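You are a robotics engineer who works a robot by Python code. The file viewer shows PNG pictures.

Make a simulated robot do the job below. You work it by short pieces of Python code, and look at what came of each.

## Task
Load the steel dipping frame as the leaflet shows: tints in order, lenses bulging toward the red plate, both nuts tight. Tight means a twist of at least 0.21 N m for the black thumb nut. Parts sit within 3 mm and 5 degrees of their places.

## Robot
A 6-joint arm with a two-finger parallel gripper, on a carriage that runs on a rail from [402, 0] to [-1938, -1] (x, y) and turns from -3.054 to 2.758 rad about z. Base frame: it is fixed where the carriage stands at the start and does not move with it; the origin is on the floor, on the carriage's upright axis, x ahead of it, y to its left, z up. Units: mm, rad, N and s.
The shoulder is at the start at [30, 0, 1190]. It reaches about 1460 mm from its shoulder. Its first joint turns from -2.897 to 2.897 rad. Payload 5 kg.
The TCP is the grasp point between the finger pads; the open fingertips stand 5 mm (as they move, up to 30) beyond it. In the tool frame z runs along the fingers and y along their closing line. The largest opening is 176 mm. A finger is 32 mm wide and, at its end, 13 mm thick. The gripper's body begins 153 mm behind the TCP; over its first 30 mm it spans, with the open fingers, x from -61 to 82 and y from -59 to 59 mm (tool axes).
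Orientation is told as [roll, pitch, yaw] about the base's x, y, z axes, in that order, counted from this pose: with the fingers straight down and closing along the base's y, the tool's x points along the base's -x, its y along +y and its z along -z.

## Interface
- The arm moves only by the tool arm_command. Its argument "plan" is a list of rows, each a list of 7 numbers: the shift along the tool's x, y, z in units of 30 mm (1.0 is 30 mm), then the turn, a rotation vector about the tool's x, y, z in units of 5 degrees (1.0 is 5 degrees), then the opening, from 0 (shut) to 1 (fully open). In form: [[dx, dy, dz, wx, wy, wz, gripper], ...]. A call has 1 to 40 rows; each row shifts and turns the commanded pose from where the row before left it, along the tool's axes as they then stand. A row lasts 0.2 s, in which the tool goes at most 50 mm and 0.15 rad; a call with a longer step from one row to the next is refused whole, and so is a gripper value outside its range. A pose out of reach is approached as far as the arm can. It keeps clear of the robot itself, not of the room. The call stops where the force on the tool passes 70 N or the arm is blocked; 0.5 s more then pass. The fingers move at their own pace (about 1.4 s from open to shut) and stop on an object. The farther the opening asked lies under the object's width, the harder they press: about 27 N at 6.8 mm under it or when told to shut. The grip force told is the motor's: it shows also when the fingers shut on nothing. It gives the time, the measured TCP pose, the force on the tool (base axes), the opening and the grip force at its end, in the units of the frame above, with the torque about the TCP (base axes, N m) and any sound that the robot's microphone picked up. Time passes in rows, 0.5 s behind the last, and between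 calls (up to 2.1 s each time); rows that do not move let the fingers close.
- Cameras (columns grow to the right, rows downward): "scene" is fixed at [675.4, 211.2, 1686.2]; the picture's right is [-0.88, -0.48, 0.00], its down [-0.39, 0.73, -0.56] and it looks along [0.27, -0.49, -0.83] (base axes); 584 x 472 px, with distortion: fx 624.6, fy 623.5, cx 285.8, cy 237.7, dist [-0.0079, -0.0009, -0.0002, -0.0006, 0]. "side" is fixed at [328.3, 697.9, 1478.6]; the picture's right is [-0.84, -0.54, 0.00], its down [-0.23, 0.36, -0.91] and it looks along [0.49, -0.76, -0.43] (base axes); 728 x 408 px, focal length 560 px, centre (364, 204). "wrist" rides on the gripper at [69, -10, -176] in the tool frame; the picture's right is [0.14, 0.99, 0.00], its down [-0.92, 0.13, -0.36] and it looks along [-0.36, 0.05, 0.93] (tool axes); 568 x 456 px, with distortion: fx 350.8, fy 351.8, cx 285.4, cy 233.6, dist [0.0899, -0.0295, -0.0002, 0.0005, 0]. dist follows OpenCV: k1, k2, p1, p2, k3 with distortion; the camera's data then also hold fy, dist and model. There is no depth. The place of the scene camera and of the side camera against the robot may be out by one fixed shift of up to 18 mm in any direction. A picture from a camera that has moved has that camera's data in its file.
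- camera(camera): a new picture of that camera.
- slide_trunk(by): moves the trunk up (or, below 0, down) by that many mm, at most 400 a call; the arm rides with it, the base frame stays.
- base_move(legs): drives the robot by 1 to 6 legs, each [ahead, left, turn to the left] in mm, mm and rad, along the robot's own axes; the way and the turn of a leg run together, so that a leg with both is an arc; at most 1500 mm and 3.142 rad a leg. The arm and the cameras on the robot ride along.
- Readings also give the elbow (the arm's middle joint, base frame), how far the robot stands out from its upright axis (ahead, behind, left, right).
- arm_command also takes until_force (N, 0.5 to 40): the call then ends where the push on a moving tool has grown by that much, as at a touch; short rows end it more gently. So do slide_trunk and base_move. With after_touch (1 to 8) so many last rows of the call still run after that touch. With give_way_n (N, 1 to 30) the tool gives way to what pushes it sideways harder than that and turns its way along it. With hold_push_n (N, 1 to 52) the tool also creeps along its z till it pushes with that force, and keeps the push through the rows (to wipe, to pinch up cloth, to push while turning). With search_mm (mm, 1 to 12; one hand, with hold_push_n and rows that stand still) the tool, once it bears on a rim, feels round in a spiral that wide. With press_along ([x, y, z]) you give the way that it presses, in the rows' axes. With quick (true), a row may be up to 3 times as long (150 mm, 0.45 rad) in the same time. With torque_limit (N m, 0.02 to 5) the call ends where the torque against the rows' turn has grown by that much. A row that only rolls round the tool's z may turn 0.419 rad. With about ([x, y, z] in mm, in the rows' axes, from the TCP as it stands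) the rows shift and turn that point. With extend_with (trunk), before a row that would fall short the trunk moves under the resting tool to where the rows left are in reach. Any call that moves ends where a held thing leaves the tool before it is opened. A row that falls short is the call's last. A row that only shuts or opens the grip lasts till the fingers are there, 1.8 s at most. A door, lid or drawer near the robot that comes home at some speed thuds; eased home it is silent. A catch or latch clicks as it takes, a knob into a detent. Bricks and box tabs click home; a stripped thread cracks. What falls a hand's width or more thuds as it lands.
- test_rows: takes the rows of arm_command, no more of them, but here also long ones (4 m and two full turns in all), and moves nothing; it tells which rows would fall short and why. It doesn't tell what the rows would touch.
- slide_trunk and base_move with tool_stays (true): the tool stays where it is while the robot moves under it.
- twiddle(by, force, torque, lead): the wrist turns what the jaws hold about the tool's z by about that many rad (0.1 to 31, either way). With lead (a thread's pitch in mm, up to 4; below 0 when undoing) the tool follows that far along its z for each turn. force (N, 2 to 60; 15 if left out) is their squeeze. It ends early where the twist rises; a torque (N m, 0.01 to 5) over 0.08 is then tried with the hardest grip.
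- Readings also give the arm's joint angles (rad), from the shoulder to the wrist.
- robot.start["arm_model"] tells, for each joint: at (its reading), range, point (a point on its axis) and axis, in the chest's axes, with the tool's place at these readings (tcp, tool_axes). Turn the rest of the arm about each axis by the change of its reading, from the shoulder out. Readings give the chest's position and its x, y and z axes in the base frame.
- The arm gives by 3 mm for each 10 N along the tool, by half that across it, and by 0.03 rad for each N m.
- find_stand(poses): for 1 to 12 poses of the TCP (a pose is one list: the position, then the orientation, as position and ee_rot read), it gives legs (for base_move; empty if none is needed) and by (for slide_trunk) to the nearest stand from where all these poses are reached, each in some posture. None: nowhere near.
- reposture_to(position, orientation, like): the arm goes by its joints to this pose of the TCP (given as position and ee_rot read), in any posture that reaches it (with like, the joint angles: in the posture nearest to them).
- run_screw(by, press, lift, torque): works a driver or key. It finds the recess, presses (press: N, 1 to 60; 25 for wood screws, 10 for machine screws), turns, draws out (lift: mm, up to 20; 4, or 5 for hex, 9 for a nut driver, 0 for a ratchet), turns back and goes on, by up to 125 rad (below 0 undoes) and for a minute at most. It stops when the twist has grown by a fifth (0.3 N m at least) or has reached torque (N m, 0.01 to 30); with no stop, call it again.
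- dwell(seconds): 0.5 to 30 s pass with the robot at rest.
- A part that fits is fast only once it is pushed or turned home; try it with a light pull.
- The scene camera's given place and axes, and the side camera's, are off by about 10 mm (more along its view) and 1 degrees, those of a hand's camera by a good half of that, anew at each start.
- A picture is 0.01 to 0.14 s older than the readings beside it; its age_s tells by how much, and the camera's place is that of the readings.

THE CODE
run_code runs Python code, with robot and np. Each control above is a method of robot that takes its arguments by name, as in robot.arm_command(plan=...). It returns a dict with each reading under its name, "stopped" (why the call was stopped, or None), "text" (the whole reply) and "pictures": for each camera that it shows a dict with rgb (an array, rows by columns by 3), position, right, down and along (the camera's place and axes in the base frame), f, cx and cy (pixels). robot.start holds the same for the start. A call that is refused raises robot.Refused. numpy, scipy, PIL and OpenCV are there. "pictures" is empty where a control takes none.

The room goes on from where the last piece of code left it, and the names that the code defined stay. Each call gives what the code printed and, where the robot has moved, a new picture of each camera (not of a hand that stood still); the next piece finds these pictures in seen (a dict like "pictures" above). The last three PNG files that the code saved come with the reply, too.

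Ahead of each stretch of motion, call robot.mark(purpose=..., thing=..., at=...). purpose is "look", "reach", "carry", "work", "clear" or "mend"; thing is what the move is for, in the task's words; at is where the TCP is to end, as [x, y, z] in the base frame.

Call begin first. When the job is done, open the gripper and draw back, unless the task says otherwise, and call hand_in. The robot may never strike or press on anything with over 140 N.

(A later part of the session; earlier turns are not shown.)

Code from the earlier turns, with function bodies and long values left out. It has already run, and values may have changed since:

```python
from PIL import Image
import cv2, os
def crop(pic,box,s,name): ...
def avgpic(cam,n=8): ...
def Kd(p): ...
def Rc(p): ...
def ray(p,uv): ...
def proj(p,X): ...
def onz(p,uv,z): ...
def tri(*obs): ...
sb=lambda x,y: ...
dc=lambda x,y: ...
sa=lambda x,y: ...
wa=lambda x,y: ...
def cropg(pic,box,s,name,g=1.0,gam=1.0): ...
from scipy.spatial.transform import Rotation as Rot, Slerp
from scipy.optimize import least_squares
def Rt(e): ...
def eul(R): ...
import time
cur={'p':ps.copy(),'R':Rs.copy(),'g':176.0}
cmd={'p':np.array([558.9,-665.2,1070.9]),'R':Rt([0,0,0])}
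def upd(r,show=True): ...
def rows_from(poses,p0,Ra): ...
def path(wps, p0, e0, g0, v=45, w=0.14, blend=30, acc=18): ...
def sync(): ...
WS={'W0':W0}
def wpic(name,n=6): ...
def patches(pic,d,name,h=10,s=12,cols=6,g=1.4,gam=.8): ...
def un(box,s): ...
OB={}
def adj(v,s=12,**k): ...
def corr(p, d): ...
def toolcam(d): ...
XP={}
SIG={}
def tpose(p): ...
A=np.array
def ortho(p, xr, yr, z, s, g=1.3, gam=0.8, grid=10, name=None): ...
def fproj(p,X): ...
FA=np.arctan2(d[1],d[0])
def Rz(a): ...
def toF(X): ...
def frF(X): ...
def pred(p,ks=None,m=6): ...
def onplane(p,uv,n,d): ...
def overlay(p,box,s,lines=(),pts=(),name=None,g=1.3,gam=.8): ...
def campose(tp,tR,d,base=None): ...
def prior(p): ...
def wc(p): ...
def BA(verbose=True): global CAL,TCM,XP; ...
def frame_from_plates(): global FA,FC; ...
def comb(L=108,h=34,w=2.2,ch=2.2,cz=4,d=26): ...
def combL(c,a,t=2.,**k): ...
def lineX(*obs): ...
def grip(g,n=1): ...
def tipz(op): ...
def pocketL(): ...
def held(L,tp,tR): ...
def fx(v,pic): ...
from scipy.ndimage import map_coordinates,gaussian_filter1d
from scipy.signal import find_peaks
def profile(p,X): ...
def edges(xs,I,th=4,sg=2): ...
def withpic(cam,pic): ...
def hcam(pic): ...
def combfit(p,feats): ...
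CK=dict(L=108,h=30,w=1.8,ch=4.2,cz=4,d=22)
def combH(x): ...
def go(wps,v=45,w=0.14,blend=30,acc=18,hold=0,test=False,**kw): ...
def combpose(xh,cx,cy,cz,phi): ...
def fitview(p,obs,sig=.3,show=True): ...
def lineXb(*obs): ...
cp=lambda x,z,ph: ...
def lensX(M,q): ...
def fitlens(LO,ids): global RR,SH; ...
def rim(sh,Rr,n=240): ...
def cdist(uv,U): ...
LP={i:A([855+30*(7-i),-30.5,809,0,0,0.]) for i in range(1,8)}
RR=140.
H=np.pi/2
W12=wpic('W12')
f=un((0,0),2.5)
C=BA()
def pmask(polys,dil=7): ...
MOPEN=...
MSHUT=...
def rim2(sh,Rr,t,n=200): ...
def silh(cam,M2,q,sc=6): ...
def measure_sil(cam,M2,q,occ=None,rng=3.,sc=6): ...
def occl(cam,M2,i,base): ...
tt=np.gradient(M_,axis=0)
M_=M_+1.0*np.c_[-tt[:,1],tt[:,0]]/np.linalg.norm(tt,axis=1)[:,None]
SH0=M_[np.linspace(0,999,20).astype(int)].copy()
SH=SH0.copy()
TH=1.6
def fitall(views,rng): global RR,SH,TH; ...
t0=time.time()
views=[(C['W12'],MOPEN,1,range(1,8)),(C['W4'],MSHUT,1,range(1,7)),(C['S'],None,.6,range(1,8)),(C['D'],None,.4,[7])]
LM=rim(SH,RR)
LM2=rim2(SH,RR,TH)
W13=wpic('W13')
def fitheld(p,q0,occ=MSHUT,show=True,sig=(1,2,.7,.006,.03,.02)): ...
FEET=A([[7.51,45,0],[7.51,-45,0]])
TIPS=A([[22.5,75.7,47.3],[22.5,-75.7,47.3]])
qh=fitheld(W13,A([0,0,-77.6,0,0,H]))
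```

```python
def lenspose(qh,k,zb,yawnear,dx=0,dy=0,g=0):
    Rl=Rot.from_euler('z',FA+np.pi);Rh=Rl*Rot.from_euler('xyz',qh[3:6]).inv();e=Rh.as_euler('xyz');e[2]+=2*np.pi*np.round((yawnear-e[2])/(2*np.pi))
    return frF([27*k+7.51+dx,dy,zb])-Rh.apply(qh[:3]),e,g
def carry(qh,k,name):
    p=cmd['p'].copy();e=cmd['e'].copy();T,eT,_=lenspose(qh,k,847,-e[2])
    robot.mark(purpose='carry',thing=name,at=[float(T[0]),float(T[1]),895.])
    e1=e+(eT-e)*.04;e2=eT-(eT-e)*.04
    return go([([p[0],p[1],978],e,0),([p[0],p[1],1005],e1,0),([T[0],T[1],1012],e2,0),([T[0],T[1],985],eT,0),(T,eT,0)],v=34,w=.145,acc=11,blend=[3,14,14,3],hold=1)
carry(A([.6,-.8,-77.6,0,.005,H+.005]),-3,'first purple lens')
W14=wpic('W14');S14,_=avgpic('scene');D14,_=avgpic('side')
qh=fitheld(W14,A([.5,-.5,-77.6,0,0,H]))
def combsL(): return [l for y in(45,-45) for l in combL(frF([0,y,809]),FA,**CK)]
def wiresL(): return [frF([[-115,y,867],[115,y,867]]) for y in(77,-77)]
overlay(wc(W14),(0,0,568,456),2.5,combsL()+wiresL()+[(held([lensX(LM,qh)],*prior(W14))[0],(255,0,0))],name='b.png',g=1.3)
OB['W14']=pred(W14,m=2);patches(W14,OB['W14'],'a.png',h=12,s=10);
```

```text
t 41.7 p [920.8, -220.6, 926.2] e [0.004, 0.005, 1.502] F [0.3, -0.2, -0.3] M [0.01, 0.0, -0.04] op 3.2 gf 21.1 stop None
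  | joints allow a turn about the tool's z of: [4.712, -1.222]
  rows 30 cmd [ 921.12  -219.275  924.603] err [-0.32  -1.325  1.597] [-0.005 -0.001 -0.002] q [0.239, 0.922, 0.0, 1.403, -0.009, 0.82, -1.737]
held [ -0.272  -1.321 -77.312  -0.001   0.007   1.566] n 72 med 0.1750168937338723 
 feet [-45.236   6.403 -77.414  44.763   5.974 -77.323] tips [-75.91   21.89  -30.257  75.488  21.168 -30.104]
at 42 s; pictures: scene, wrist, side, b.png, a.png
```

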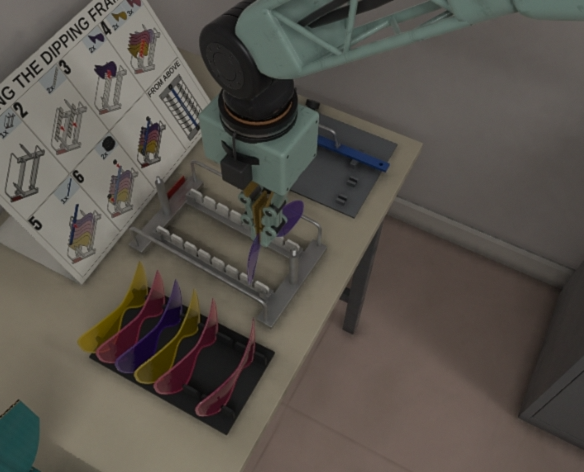

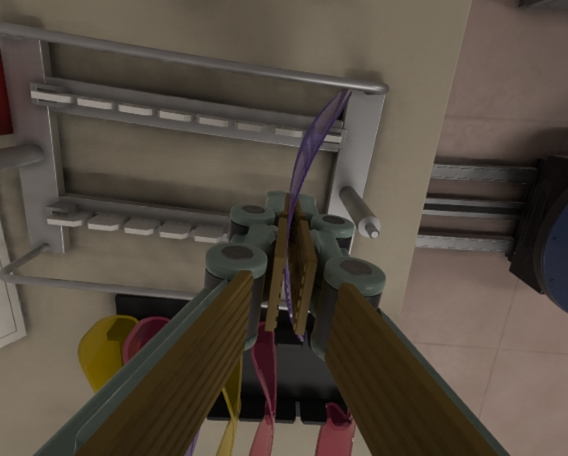

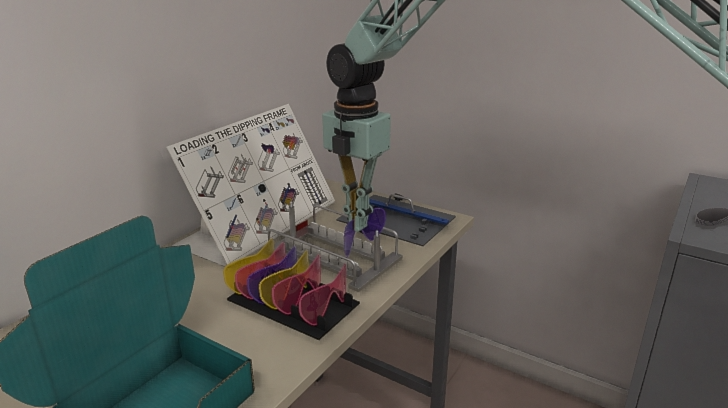

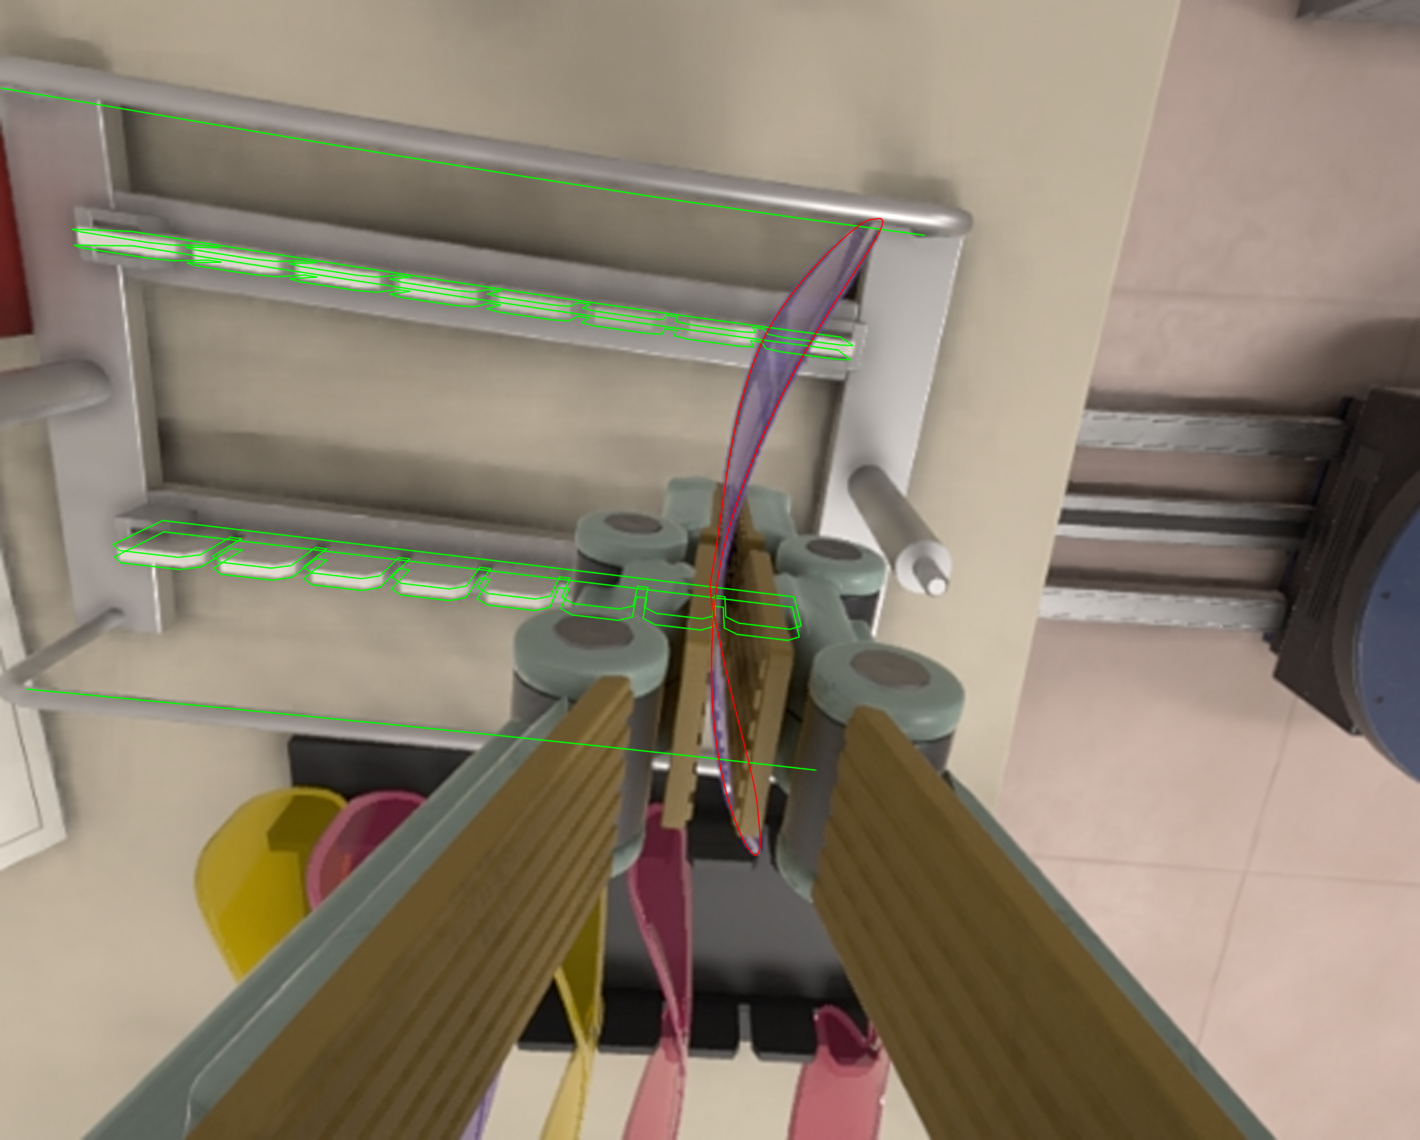

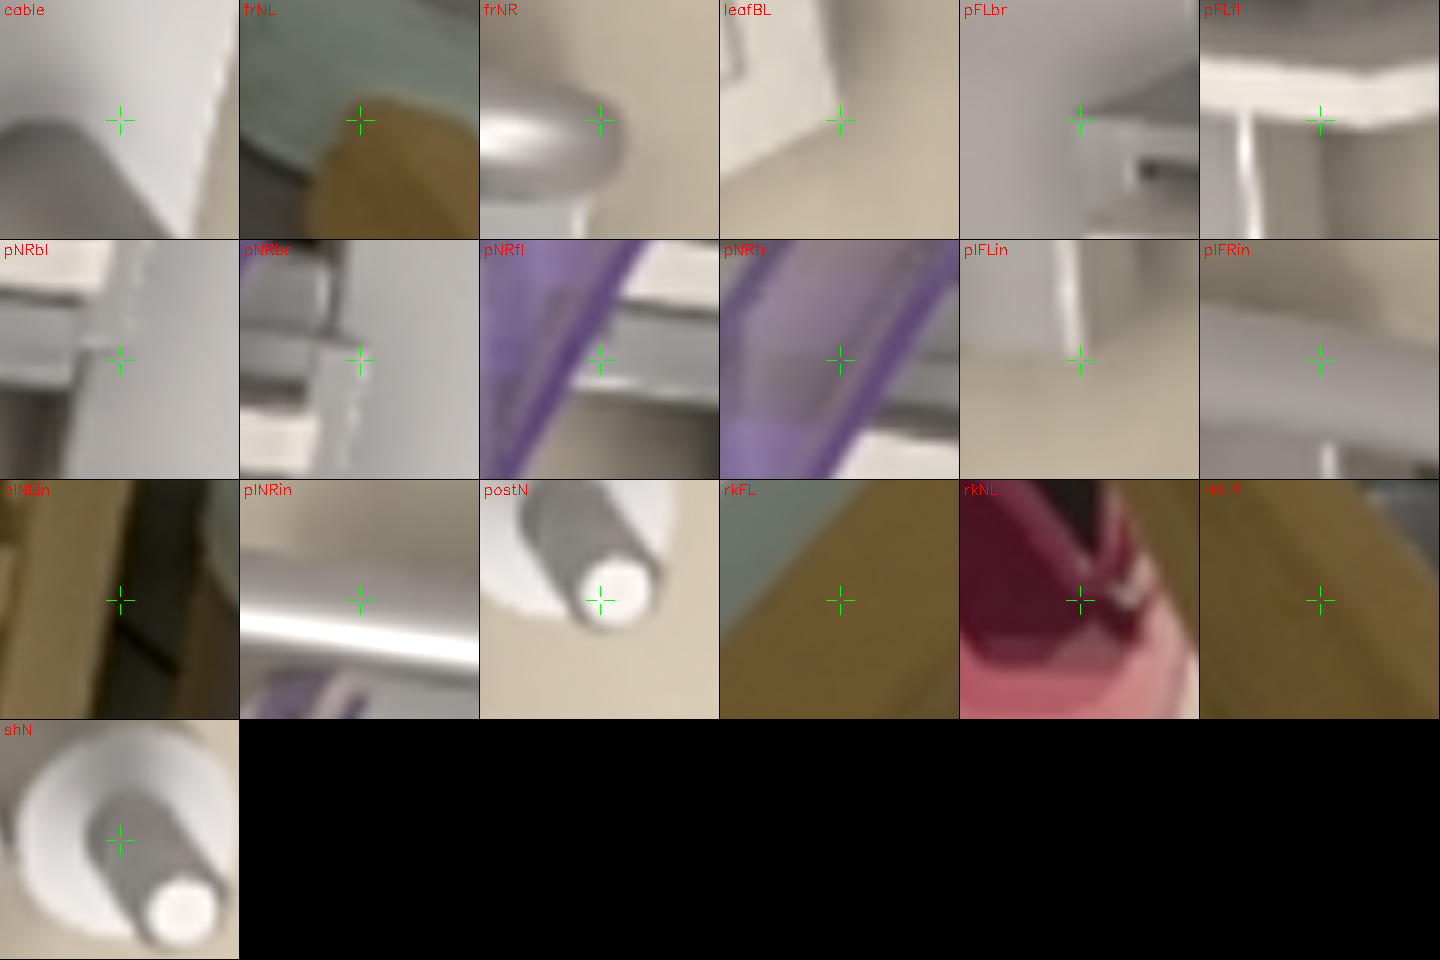

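```python
OB['W14']={k:OB['W14'][k] for k in('leafBL','pFLbr','pNRbr','plFLin','postN','shN')}
adj('W14',10,leafBL=(0,-1),pFLbr=(-6,-4),pNRbr=(10,-18),plFLin=(0,-1),postN=(16,-9),shN=(6,-6));SIG[('W14','shN')]=.3;SIG[('W14','pNRbr')]=SIG[('W1','pNRbr')]=.8
C=BA();frame_from_plates()
for k in('postN','postF','shN'):print(k,XP[k],toF(XP[k]))
c=C['W14'];xs=np.arange(-145,145,.1)
print('near',edges(xs,profile(c,frF(np.c_[xs,0*xs-45,0*xs+839])),14))
print('far',edges(xs[1300:],profile(c,frF(np.c_[xs,0*xs+45,0*xs+839]))[1300:],12))
for y0,z in((-45,839),(45,839),(-80,867),(80,867)):
    ys=np.arange(y0-6,y0+6,.05);print(y0,[edges(ys,profile(c,frF(np.c_[0*ys+x,ys,0*ys+z])),10,4) for x in(-40,13.5,67.5)])
tp,tR=W14['fit'];print(toF(held([lensX(np.vstack([FEET,TIPS]),qh)],tp,tR)[0]))
Image.fromarray(np.hstack([overlay(hcam(W14),(270,75,365,215),7.5,[lensX(LM,qh)],g=1.5),cropg(W14,(270,75,365,215),7.5,None,1.5,.8)])).save('a.png')
Lw=held([lensX(LM,qh)],tp,tR)
Image.fromarray(np.hstack([overlay(fx('S',S14),(235,190,315,310),9,Lw,g=1.6),overlay(fx('D',D14),(325,170,405,290),9,Lw,g=1.4)])).save('b.png')
```

```text
W1 rms 0.30 {'postF': [0.1, 1.0], 'pNRbr': [-0.7, 1.2], 'pNRbl': [-0.6, 0.4], 'pFLbr': [-0.8, 0.2]}
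W0 rms 0.16 {}
S rms 0.31 {'frNR': [0.7, -0.4], 'postF': [0.8, 0.4], 'shN': [0.2, -0.7]}
D rms 0.33 {'holeF': [1.1, -0.1]}
W2 rms 0.14 {}
W3 rms 0.18 {}
W4 rms 0.18 {}
W5 rms 0.08 {}
W6 rms 0.14 {}
W8 rms 0.10 {}
W10 rms 0.05 {}
W12 rms 0.28 {}
W14 rms 0.29 {'pNRbr': [-0.5, 0.8]}
fing [ 0.    -0.034 -0.059 -0.007  0.028 -0.145  0.077  0.051  0.181  0.223 -0.248 -0.322]
W [-1.317  1.272  1.168] [-1.558 -3.09  -1.13 ] +- [0.227 0.296 0.495] [1.072 0.903 0.768] [15.764  5.089 27.781]
W1 [ 0.003 -0.303 -0.052] [ 0.087  0.181 -0.946] tcp [ 900.434 -400.266 1010.917] [-0.002  0.004  0.   ]
W0 [-0.057 -0.058 -0.166] [-0.883  0.686 -0.348] tcp [ 559.438 -664.865 1071.007] [-0.    -0.     0.001]
W2 [ 0.087 -0.43  -0.409] [ 0.338 -0.167  1.019] tcp [ 965.778 -398.468  899.689] [ 0.003 -0.    -0.   ]
W3 [ 0.046 -0.232  0.303] [-1.047 -0.116  0.445] tcp [ 965.93  -399.024  843.854] [ 0.002 -0.001  0.   ]
W4 [-0.539  0.211 -0.073] [-0.258 -0.227  0.249] tcp [ 997.075 -177.941  875.402] [ 0.004  0.003 -0.062]
W5 [-0.175  0.197  0.463] [-0.234 -0.091 -0.439] tcp [ 997.884 -178.618  858.818] [-0.004 -0.01  -0.062]
W6 [ 0.24   0.576 -0.314] [0.665 0.384 0.026] tcp [ 996.523 -178.137  865.069] [ 0.001  0.034 -0.062]
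W8 [-0.195  0.199  0.304] [ 0.251 -0.088 -0.17 ] tcp [ 969.301 -456.514  868.103] [-0.001  0.002  0.011]
W10 [ 0.028 -0.076  0.157] [-0.054 -0.169  0.699] tcp [ 990.399 -268.534  877.62 ] [ 0.    -0.013 -0.06 ]
W12 [ 0.203 -0.519  0.114] [-0.206 -0.774 -0.377] tcp [886.181 -29.916 931.912] [ 0.001 -0.001 -1.572]
W14 [ 0.318  0.458 -0.305] [ 0.128  0.391 -0.408] tcp [ 921.355 -219.824  925.736] [0.005 0.005 1.502]
frame [ 994.909 -223.319  809.197] -0.06135698745625286
postN [ 869.493 -215.694  905.976] [-125.647   -0.08   905.976]
postF [1119.159 -230.952  905.925] [124.484   0.    905.925]
shN [ 869.425 -215.576  891.888] [-125.723    0.034  891.888]
near [(-131.7, 39), (-110.3, 16), (-109.3, -15), (-107.4, 42), (-95.4, -77), (-80.4, 27), (-78.8, 43), (-59.8, -24), (-32.8, -31), (-25.8, 25), (-6.0, -32), (-3.5, -15), (0.1, 37), (4.8, 15), (21.2, -51), (22.6, -29), (26.6, 50), (47.9, -35), (49.0, -50), (53.2, 36), (75.2, -71), (79.8, 39), (104.3, -102), (118.9, -31)]
far [(-5.5, -38), (1.5, 20), (21.4, -41), (28.8, 21), (48.1, -50), (54.9, 21), (56.5, 15), (75.1, -65), (82.2, 26), (104.0, -54), (119.1, -27)]
-45 [[(-49.6, 16), (-47.5, 28), (-43.5, -23)], [(-49.5, 21), (-47.5, 84), (-43.4, -55)], [(-49.5, 16), (-47.6, 72), (-43.3, -67)]]
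45 [[(43.7, 11), (46.5, -21)], [(42.1, 61), (46.4, -55)], [(42.3, 59), (46.5, -49)]]
-80 [[(-80.2, 10), (-78.7, -25)], [(-83.2, -32), (-82.3, 11), (-80.3, 11), (-78.5, -20)], [(-83.4, -22), (-82.4, 14), (-77.5, -32)]]
80 [[], [(76.4, -10), (80.8, 15), (83.5, -68)], [(76.1, -28)]]
[[-80.751 -46.6   848.586]
 [-79.651  43.392 848.215]
 [-96.233 -76.918 895.974]
 [-94.383  74.469 895.35 ]]
at 42 s; pictures: a.png, b.png
```

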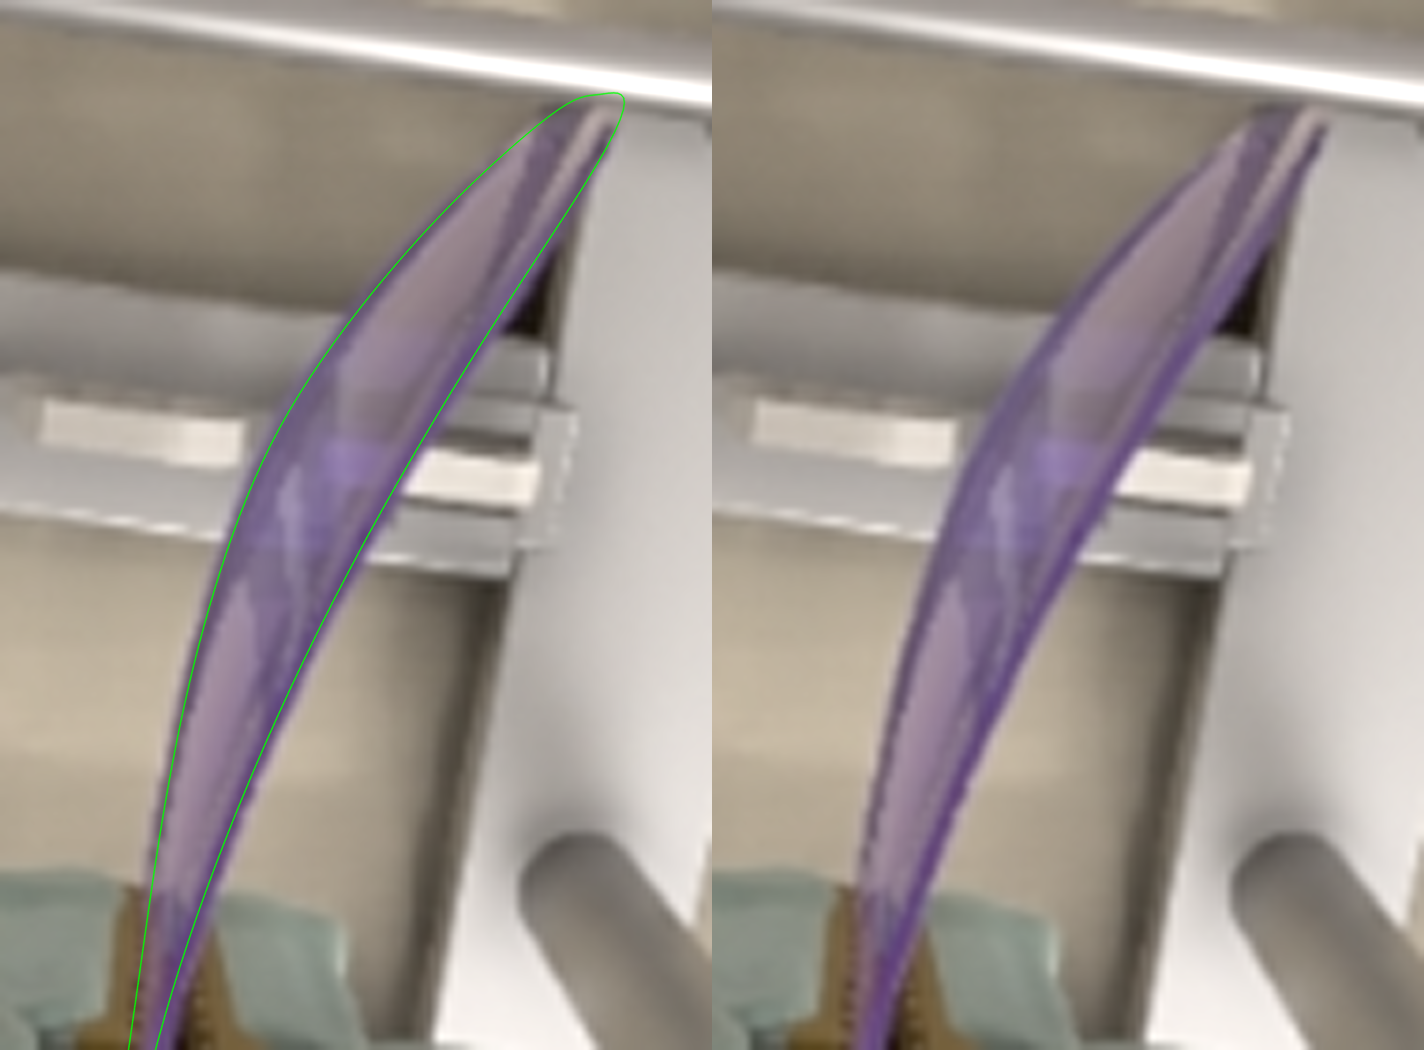

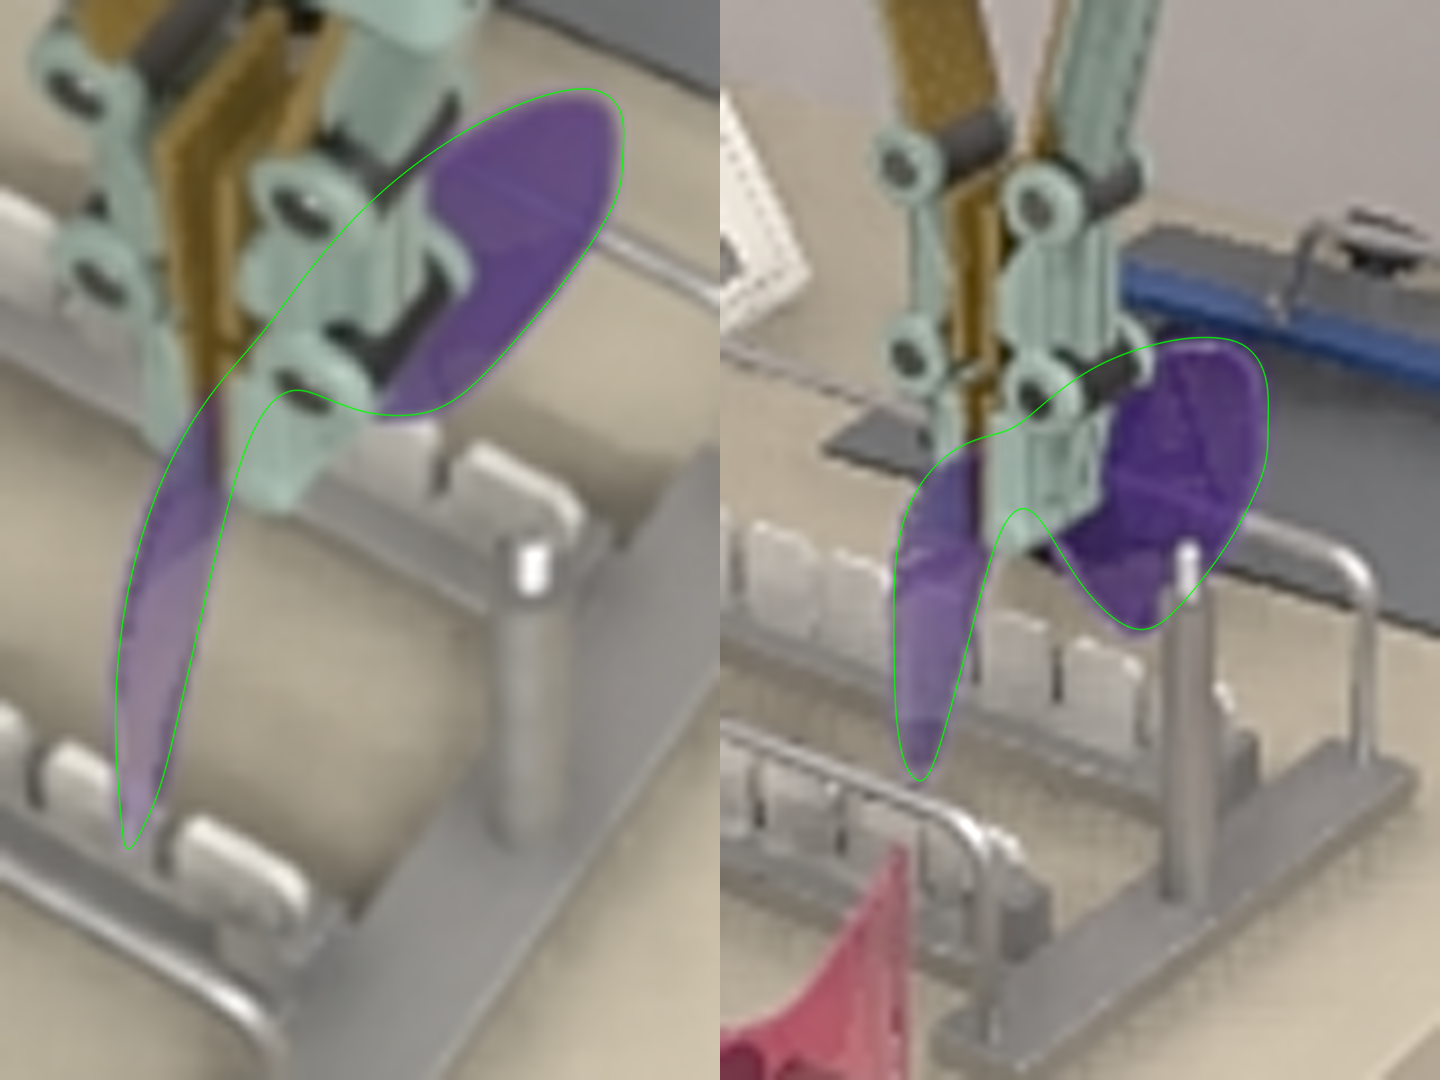

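```python
def chroma(p):
    q=dict(p);a=p['frgb'];m=a.mean(2,keepdims=True);q['frgb']=(a-m)*2.5+.12*m;return q
def fitheld(p,q0,occ=MSHUT,show=True,sig=(.7,2,.5,.004,.03,.02)):
    cam=chroma(hcam(p));q=q0.copy()
    for rng in(3.5,2,1.5):
        (ix,U,Nn),_=measure_sil(cam,LM2,q,occ,rng)
        s=least_squares(lambda x:np.r_[((fproj(cam,lensX(LM2[ix],x))-U)*Nn).sum(1)/.5,(x-q0)/sig],q,x_scale=[1,1,1,.01,.01,.01],loss='soft_l1');q=s.x
    if show:print('held',q,'n',len(ix),'med %.2f'%(np.median(np.abs(s.fun))*.5),'feet',lensX(FEET,q)[:,:2].ravel())
    return q
TH=1.4;LM2=rim2(SH,RR,TH)
fitheld(W13,A([.5,-.5,-77.6,0,0,H]));qh=fitheld(W14,A([.5,-.5,-77.6,0,0,H]))
def frame_edges(cam):
    o=toF(cam['position']);E=[]
    for y0 in(-45.3,44.7):
        near=abs(o[1]-y0)<60;away=np.sign(y0-o[1])
        for k in range(-4,4):
            xc=27*k+13.5
            for dx in(-4,4):
                E.append(([xc+dx,y0+2.1*away,839],[0,away,0],-1))
                E.append(([xc+dx,y0-2.1*away,839],[0,-away,0],-1))
            s=np.sign(xc-o[0])
            if abs(xc-o[0])>20 and abs(xc+s*13.5)<100: E+= [([xc+s*7.65,y0+dy,839],[s,0,0],-1) for dy in(-.5,.5)]
    for y0 in(-80.1,80.1):
        v=A([0,y0-o[1],867-o[2]]);v/=np.linalg.norm(v);n=A([0,-v[2],v[1]])
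        for x in np.arange(-100,101,20):
            for s in(-1,1):E.append((A([x,y0,867])+s*3.05*n,s*n,0))
    for sx in(-1,1):
        for z in np.arange(825,890,10):
            v=A([sx*125.1-.5-o[0],-o[1],0]);v/=np.linalg.norm(v);n=A([-v[1],v[0],0])
            for s in(-1,1):E.append((A([sx*125.1-.5,0,z])+s*PR*n,s*n,0))
    return E
PR=7.
def fitframe(p,occ,show=True,name=None):
    a,R=prior(p);x=np.zeros(6);T=lambda x:(a+x[:3],Rot.from_rotvec(x[3:]).as_matrix()@R);img=p['frgb']
    for rng in(3,1.8,1.3):
        cam=campose(*T(x),CAL[12:18],p);Xs=[];Us=[];Ns=[];ts=np.arange(-rng-1.5,rng+1.51,.1)
        for X,n,pol in frame_edges(cam):
            X=A(X,float);n=A(n,float);tg=np.cross(n,[0,0,1] if pol else X-toF(cam['position']));tg/=np.linalg.norm(tg)
            u,u2,u3=fproj(cam,frF([X,X+n,X+tg]))
            if not(6<u[0]<562 and 6<u[1]<450) or occ[int(u[1]+.5),int(u[0]+.5)]:continue
            t=u3-u;nn=A([t[1],-t[0]])/np.linalg.norm(t);nn*=np.sign(nn@(u2-u));Pp=u+ts[:,None]*nn
            I=np.stack([map_coordinates(img[...,c],[Pp[:,1],Pp[:,0]],order=1) for c in range(3)],1);G=gaussian_filter1d(I,4,axis=0,order=1)*10
            g=G.mean(1)*pol if pol else np.hypot(.3*G.mean(1),2*(G[:,0]-G[:,2]))
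            pk,_=find_peaks(g,height=max(7,.5*g.max()));pk=[k for k in pk if abs(ts[k])<rng]
            if pk:k=max(pk,key=lambda k:g[k]);Xs.append(frF(X));Us.append(u+ts[k]*nn);Ns.append(nn)
        Xs,Us,Ns=A(Xs),A(Us),A(Ns)
        s=least_squares(lambda x:np.r_[((fproj(campose(*T(x),CAL[12:18],p),Xs)-Us)*Ns).sum(1)/.7,x[:3]/.7,x[3:]/.001],x,x_scale=[1,1,1,.002,.002,.002],loss='soft_l1');x=s.x
    if show:print('frame fit',toF(T(x)[0]),eul(T(x)[1]),'d',x[:3],x[3:]*1000,'n',len(Xs),'med %.2f'%(np.median(np.abs(s.fun))*.7))
    return T(x)
def heldocc(p,qh): return MSHUT|(cv2.dilate(silh(hcam(p),LM2,qh,1),np.ones((7,7),np.uint8))>0)
print(toF(W14['fit'][0]),eul(W14['fit'][1]));tp,tR=fitframe(W14,heldocc(W14,qh))
print(toF(held([lensX(np.vstack([FEET,TIPS]),qh)],tp,tR)[0]))
```

```text
held [  1.35   -1.137 -77.808  -0.002   0.006   1.576] n 81 med 0.19 feet [-43.686   6.153  46.313   6.593]
held [  0.086  -1.324 -77.61   -0.004   0.008   1.567] n 78 med 0.11 feet [-44.887   6.344  45.112   6.027]
[-73.63   -1.022 925.736] [0.005 0.005 1.502]
frame fit [-73.812  -0.833 925.845] [0.004 0.005 1.502] d [ 0.148  0.657 -0.196] [ 0.273 -0.056 -0.425] n 99 med 0.20
[[-80.84  -46.052 848.258]
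 [-79.85   43.942 848.148]
 [-96.337 -76.526 895.541]
 [-94.673  74.865 895.356]]
at 42 s; pictures: none, as the robot has not moved
```

```python
def insert(qh,k,tp,tR,zend=811,uf=4):
    dp=cmd['p']-tp;de=np.zeros(3);de[2]=.5*(cmd['e'][2]-eul(tR)[2])
    def P_(z):
        T,e,_=lenspose(qh,k,z,cmd['e'][2],dx=.05);return T+dp,e+de,0
    r=go([P_(843),P_(zend)],v=4,w=.02,acc=4,blend=2,until_force=uf)
    print('lens foot z',cur['p'][2]+qh[2]);return r
qh[0]=.6;qh[5]+=.003
r=insert(qh,-3,tp,tR)
W15=wpic('W15');q2=fitheld(W15,qh);tp,tR=fitframe(W15,heldocc(W15,q2));print(toF(held([lensX(np.vstack([FEET,TIPS]),q2)],tp,tR)[0]))
cropg(W15,(230,50,430,250),7,'a.png',1.5,.8);
```

```text
t 44.3 p [921.6, -219.9, 894.6] e [0.004, 0.007, 1.512] F [0.2, -0.4, 0.3] M [-0.01, 0.01, 0.02] op 3.2 gf 21.7 stop stopped in row 11: the force on the tool changed by as much as was asked; the commanded pose now lies on the row's line, as far along as the tool got
  | joints allow a turn about the tool's z of: [4.712, -1.222]
  | stopped in row 11: the force on the tool changed by as much as was asked; the commanded pose now lies on the row's line, as far along as the tool got
  rows 11 cmd [ 920.827 -218.734  894.608] err [ 0.773 -1.166 -0.008] [-0.004 -0.004  0.001] q [0.239, 0.953, 0.0, 1.407, -0.007, 0.784, -1.745]
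lens foot z 816.9900821263559
held [  0.989  -0.971 -77.718  -0.002   0.003   1.576] n 68 med 0.11 feet [-44.052   6.289  45.947   6.788]
frame fit [-73.84   -0.483 894.995] [0.005 0.005 1.51 ] d [-0.287  0.616  0.221] [ 0.368 -0.098 -2.087] n 86 med 0.20
[[-80.49  -44.961 817.446]
 [-81.043  45.037 817.119]
 [-95.203 -75.58  864.885]
 [-96.134  75.816 864.335]]
at 44 s; pictures: scene, wrist, side, a.png
```

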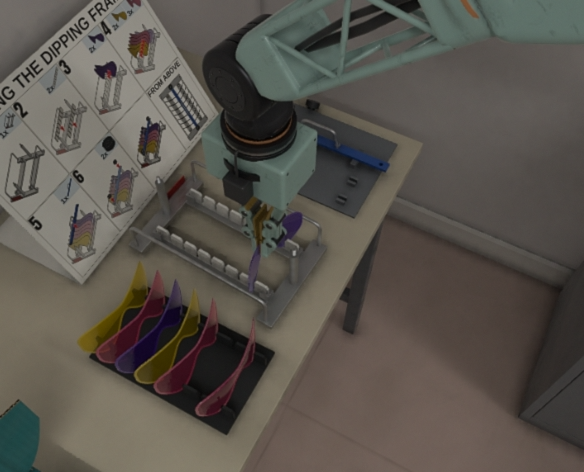

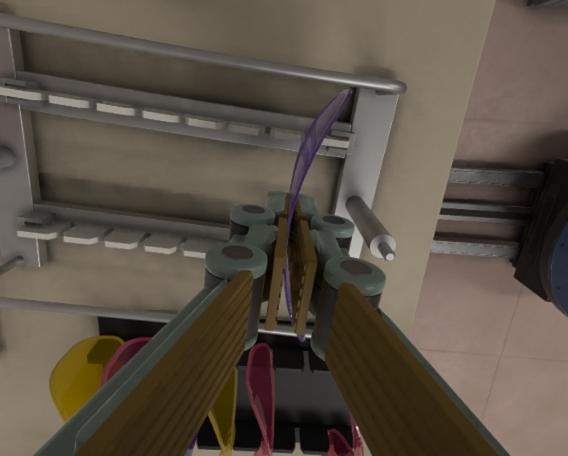

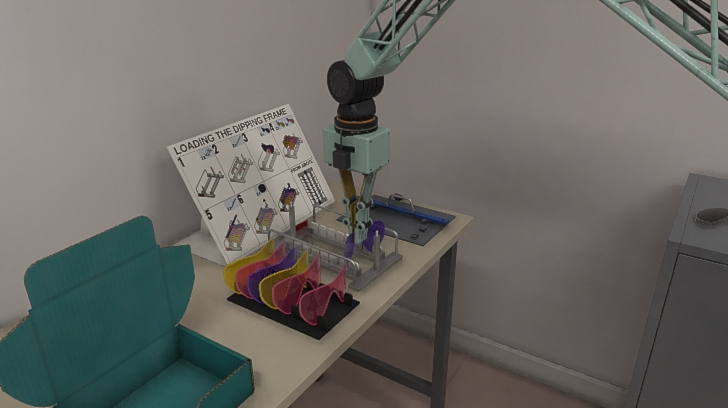

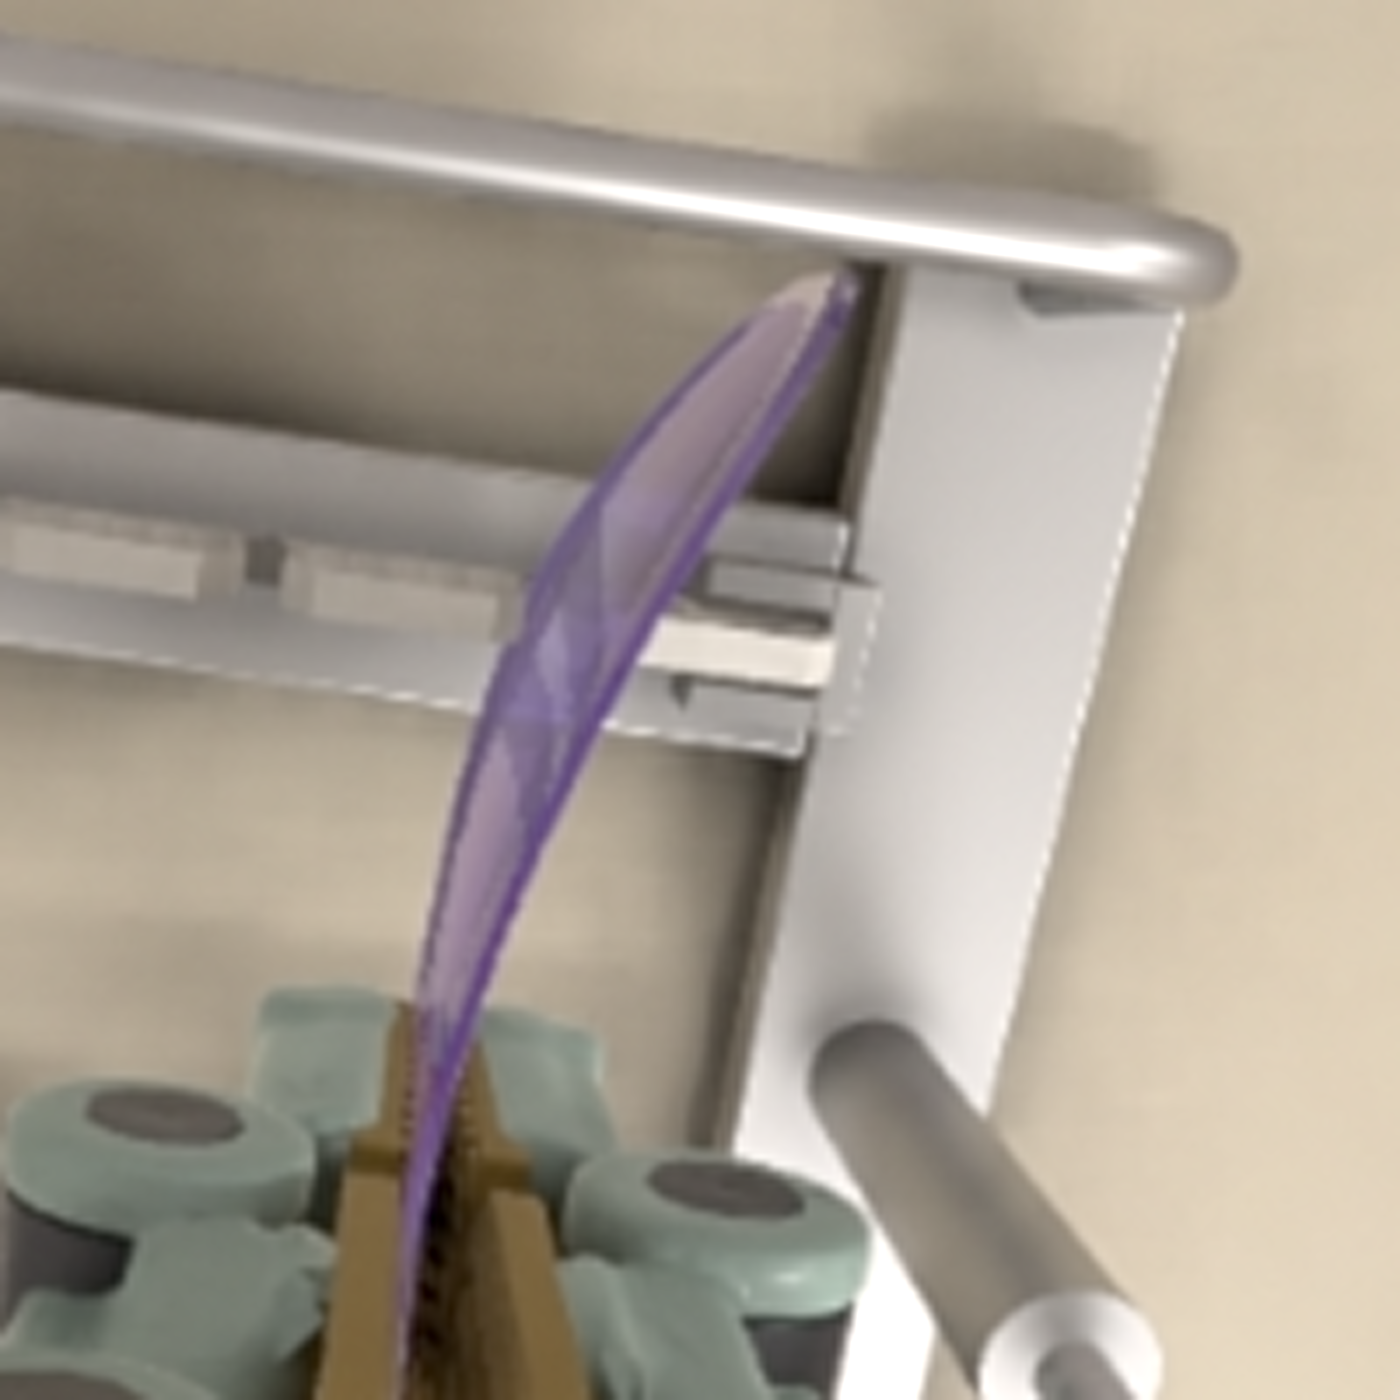

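```python
def fitrack(p,i):
    cam=chroma(wc(p));q0=LP[i].copy();q=q0.copy()
    for rng in(3.5,2,1.5):
        (ix,U,Nn),_=measure_sil(cam,LM2,q,occl(cam,LM2,i,MOPEN),rng)
        s=least_squares(lambda x:np.r_[((fproj(cam,lensX(LM2[ix],x))-U)*Nn).sum(1)/.5,(x-q0)/[1.5,.7,.4,.002,.015,.01]],q,x_scale=[1,1,1,.01,.01,.01],loss='soft_l1');q=s.x
    print('rack lens',i,q,'d',q-q0,'n',len(ix),'med %.2f'%(np.median(np.abs(s.fun))*.5));return q
for i in LP:LP[i]=A([853.2+32*(7-i),-29.4,810.3,0,.037,.002])
LP[1][[0,4]]=1046,.02
LP.pop(6)
def release_to(i,prev,name):
    p=cmd['p'].copy();e=cmd['e'].copy();robot.mark(purpose='clear',thing=prev,at=[float(p[0]),float(p[1]),945.])
    grip(13);assert cur['r']['opening']>9
    T=A([853.6+32*(7-i),-29.4,888]);eT=A([0,0,np.sign(e[2])*H+.002])
    robot.mark(purpose='reach',thing=name,at=list(map(float,T)))
    go([([p[0],p[1],925],e,13),([p[0],p[1],955],e,13),([T[0]+1,T[1],955],eT,17),([T[0]+1,T[1],922],eT,17)],v=36,acc=11,blend=[2,22,22],hold=1)
    return T,eT
def pick(i,T,eT,nm):
    p=wpic(nm+'a',4);q=fitrack(p,i);a,R=prior(p);d=cmd['p']-a
    top=lensX(A([[0,0,74.]]),q)[0];print('top - tcp',top-a)
    assert abs(top[0]-a[0]-1.3)<2.2 and abs(top[1]-a[1])<3
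    G=A([.5*(T[0]+q[0]+q[4]*11+d[0]),.5*(T[1]+q[1]+d[1]),888]);print('G',G)
    go([(G,eT,17)],v=16,acc=9);grip(0);assert 2<cur['r']['opening']<5
    LP.pop(i);p=wpic(nm+'b',4);return fitheld(p,A([0,0,-77.7,0,0,-np.sign(eT[2])*H]))
T,eT=release_to(3,'first purple lens','second purple lens');qh=pick(3,T,eT,'L2')
p=WS['L2b'];Image.fromarray(np.hstack([overlay(hcam(p),(215,40,335,360),5,[lensX(LM,qh)],g=1.5),cropg(p,(215,40,335,360),5,None,1.5,.8)])).save('a.png')
```

```text
t 45.1 p [921.6, -219.9, 894.6] e [0.004, 0.007, 1.512] F [-0.6, 0.3, -0.1] M [-0.01, -0.01, 0.01] op 12.8 gf 0.1 stop None
  | mean force: [-0.17, 0.01, -0.06]
  | joints allow a turn about the tool's z of: [4.712, -1.222]
t 47.8 p [982.0, -29.8, 920.9] e [0.002, 0.002, 1.573] F [-0.9, -0.5, -0.1] M [0.01, -0.03, 0.01] op 15.8 gf 0.1 stop None
  | joints allow a turn about the tool's z of: [4.538, -1.396]
  rows 12 cmd [982.6 -29.4 922. ] err [-0.6 -0.4 -1.1] [-0.002  0.002  0.   ] q [0.03, 0.974, 0.0, 1.286, -0.003, 0.887, -1.6]
rack lens 3 [980.754 -29.304 810.395  -0.003   0.033   0.003] d [-0.446  0.096  0.095 -0.003 -0.004  0.001] n 121 med 0.30
top - tcp [  0.918   0.477 -36.742]
G [981.521 -29.264 888.   ]
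t 49.0 p [980.9, -29.0, 886.2] e [0.002, 0.002, 1.573] F [0.4, -0.3, -0.1] M [0.01, 0.02, 0.0] op 15.8 gf 0.1 stop None
  | joints allow a turn about the tool's z of: [4.538, -1.396]
  rows 4 cmd [981.521 -29.264 888.   ] err [-0.621  0.264 -1.8  ] [-0.002  0.002  0.   ] q [0.03, 1.005, 0.0, 1.297, -0.002, 0.843, -1.6]
t 49.7 p [982.8, -28.9, 886.3] e [0.002, 0.002, 1.573] F [0.6, -0.1, -0.6] M [0.03, 0.0, 0.0] op 3.3 gf 21.6 stop None
  | mean force: [0.06, 0.04, 0.24]
  | joints allow a turn about the tool's z of: [4.538, -1.396]
held [  1.287   0.524 -77.678  -0.005  -0.004  -1.578] n 69 med 0.26 feet [ 46.235  -7.29  -43.762  -6.681]
at 50 s; pictures: scene, wrist, side, a.png
```

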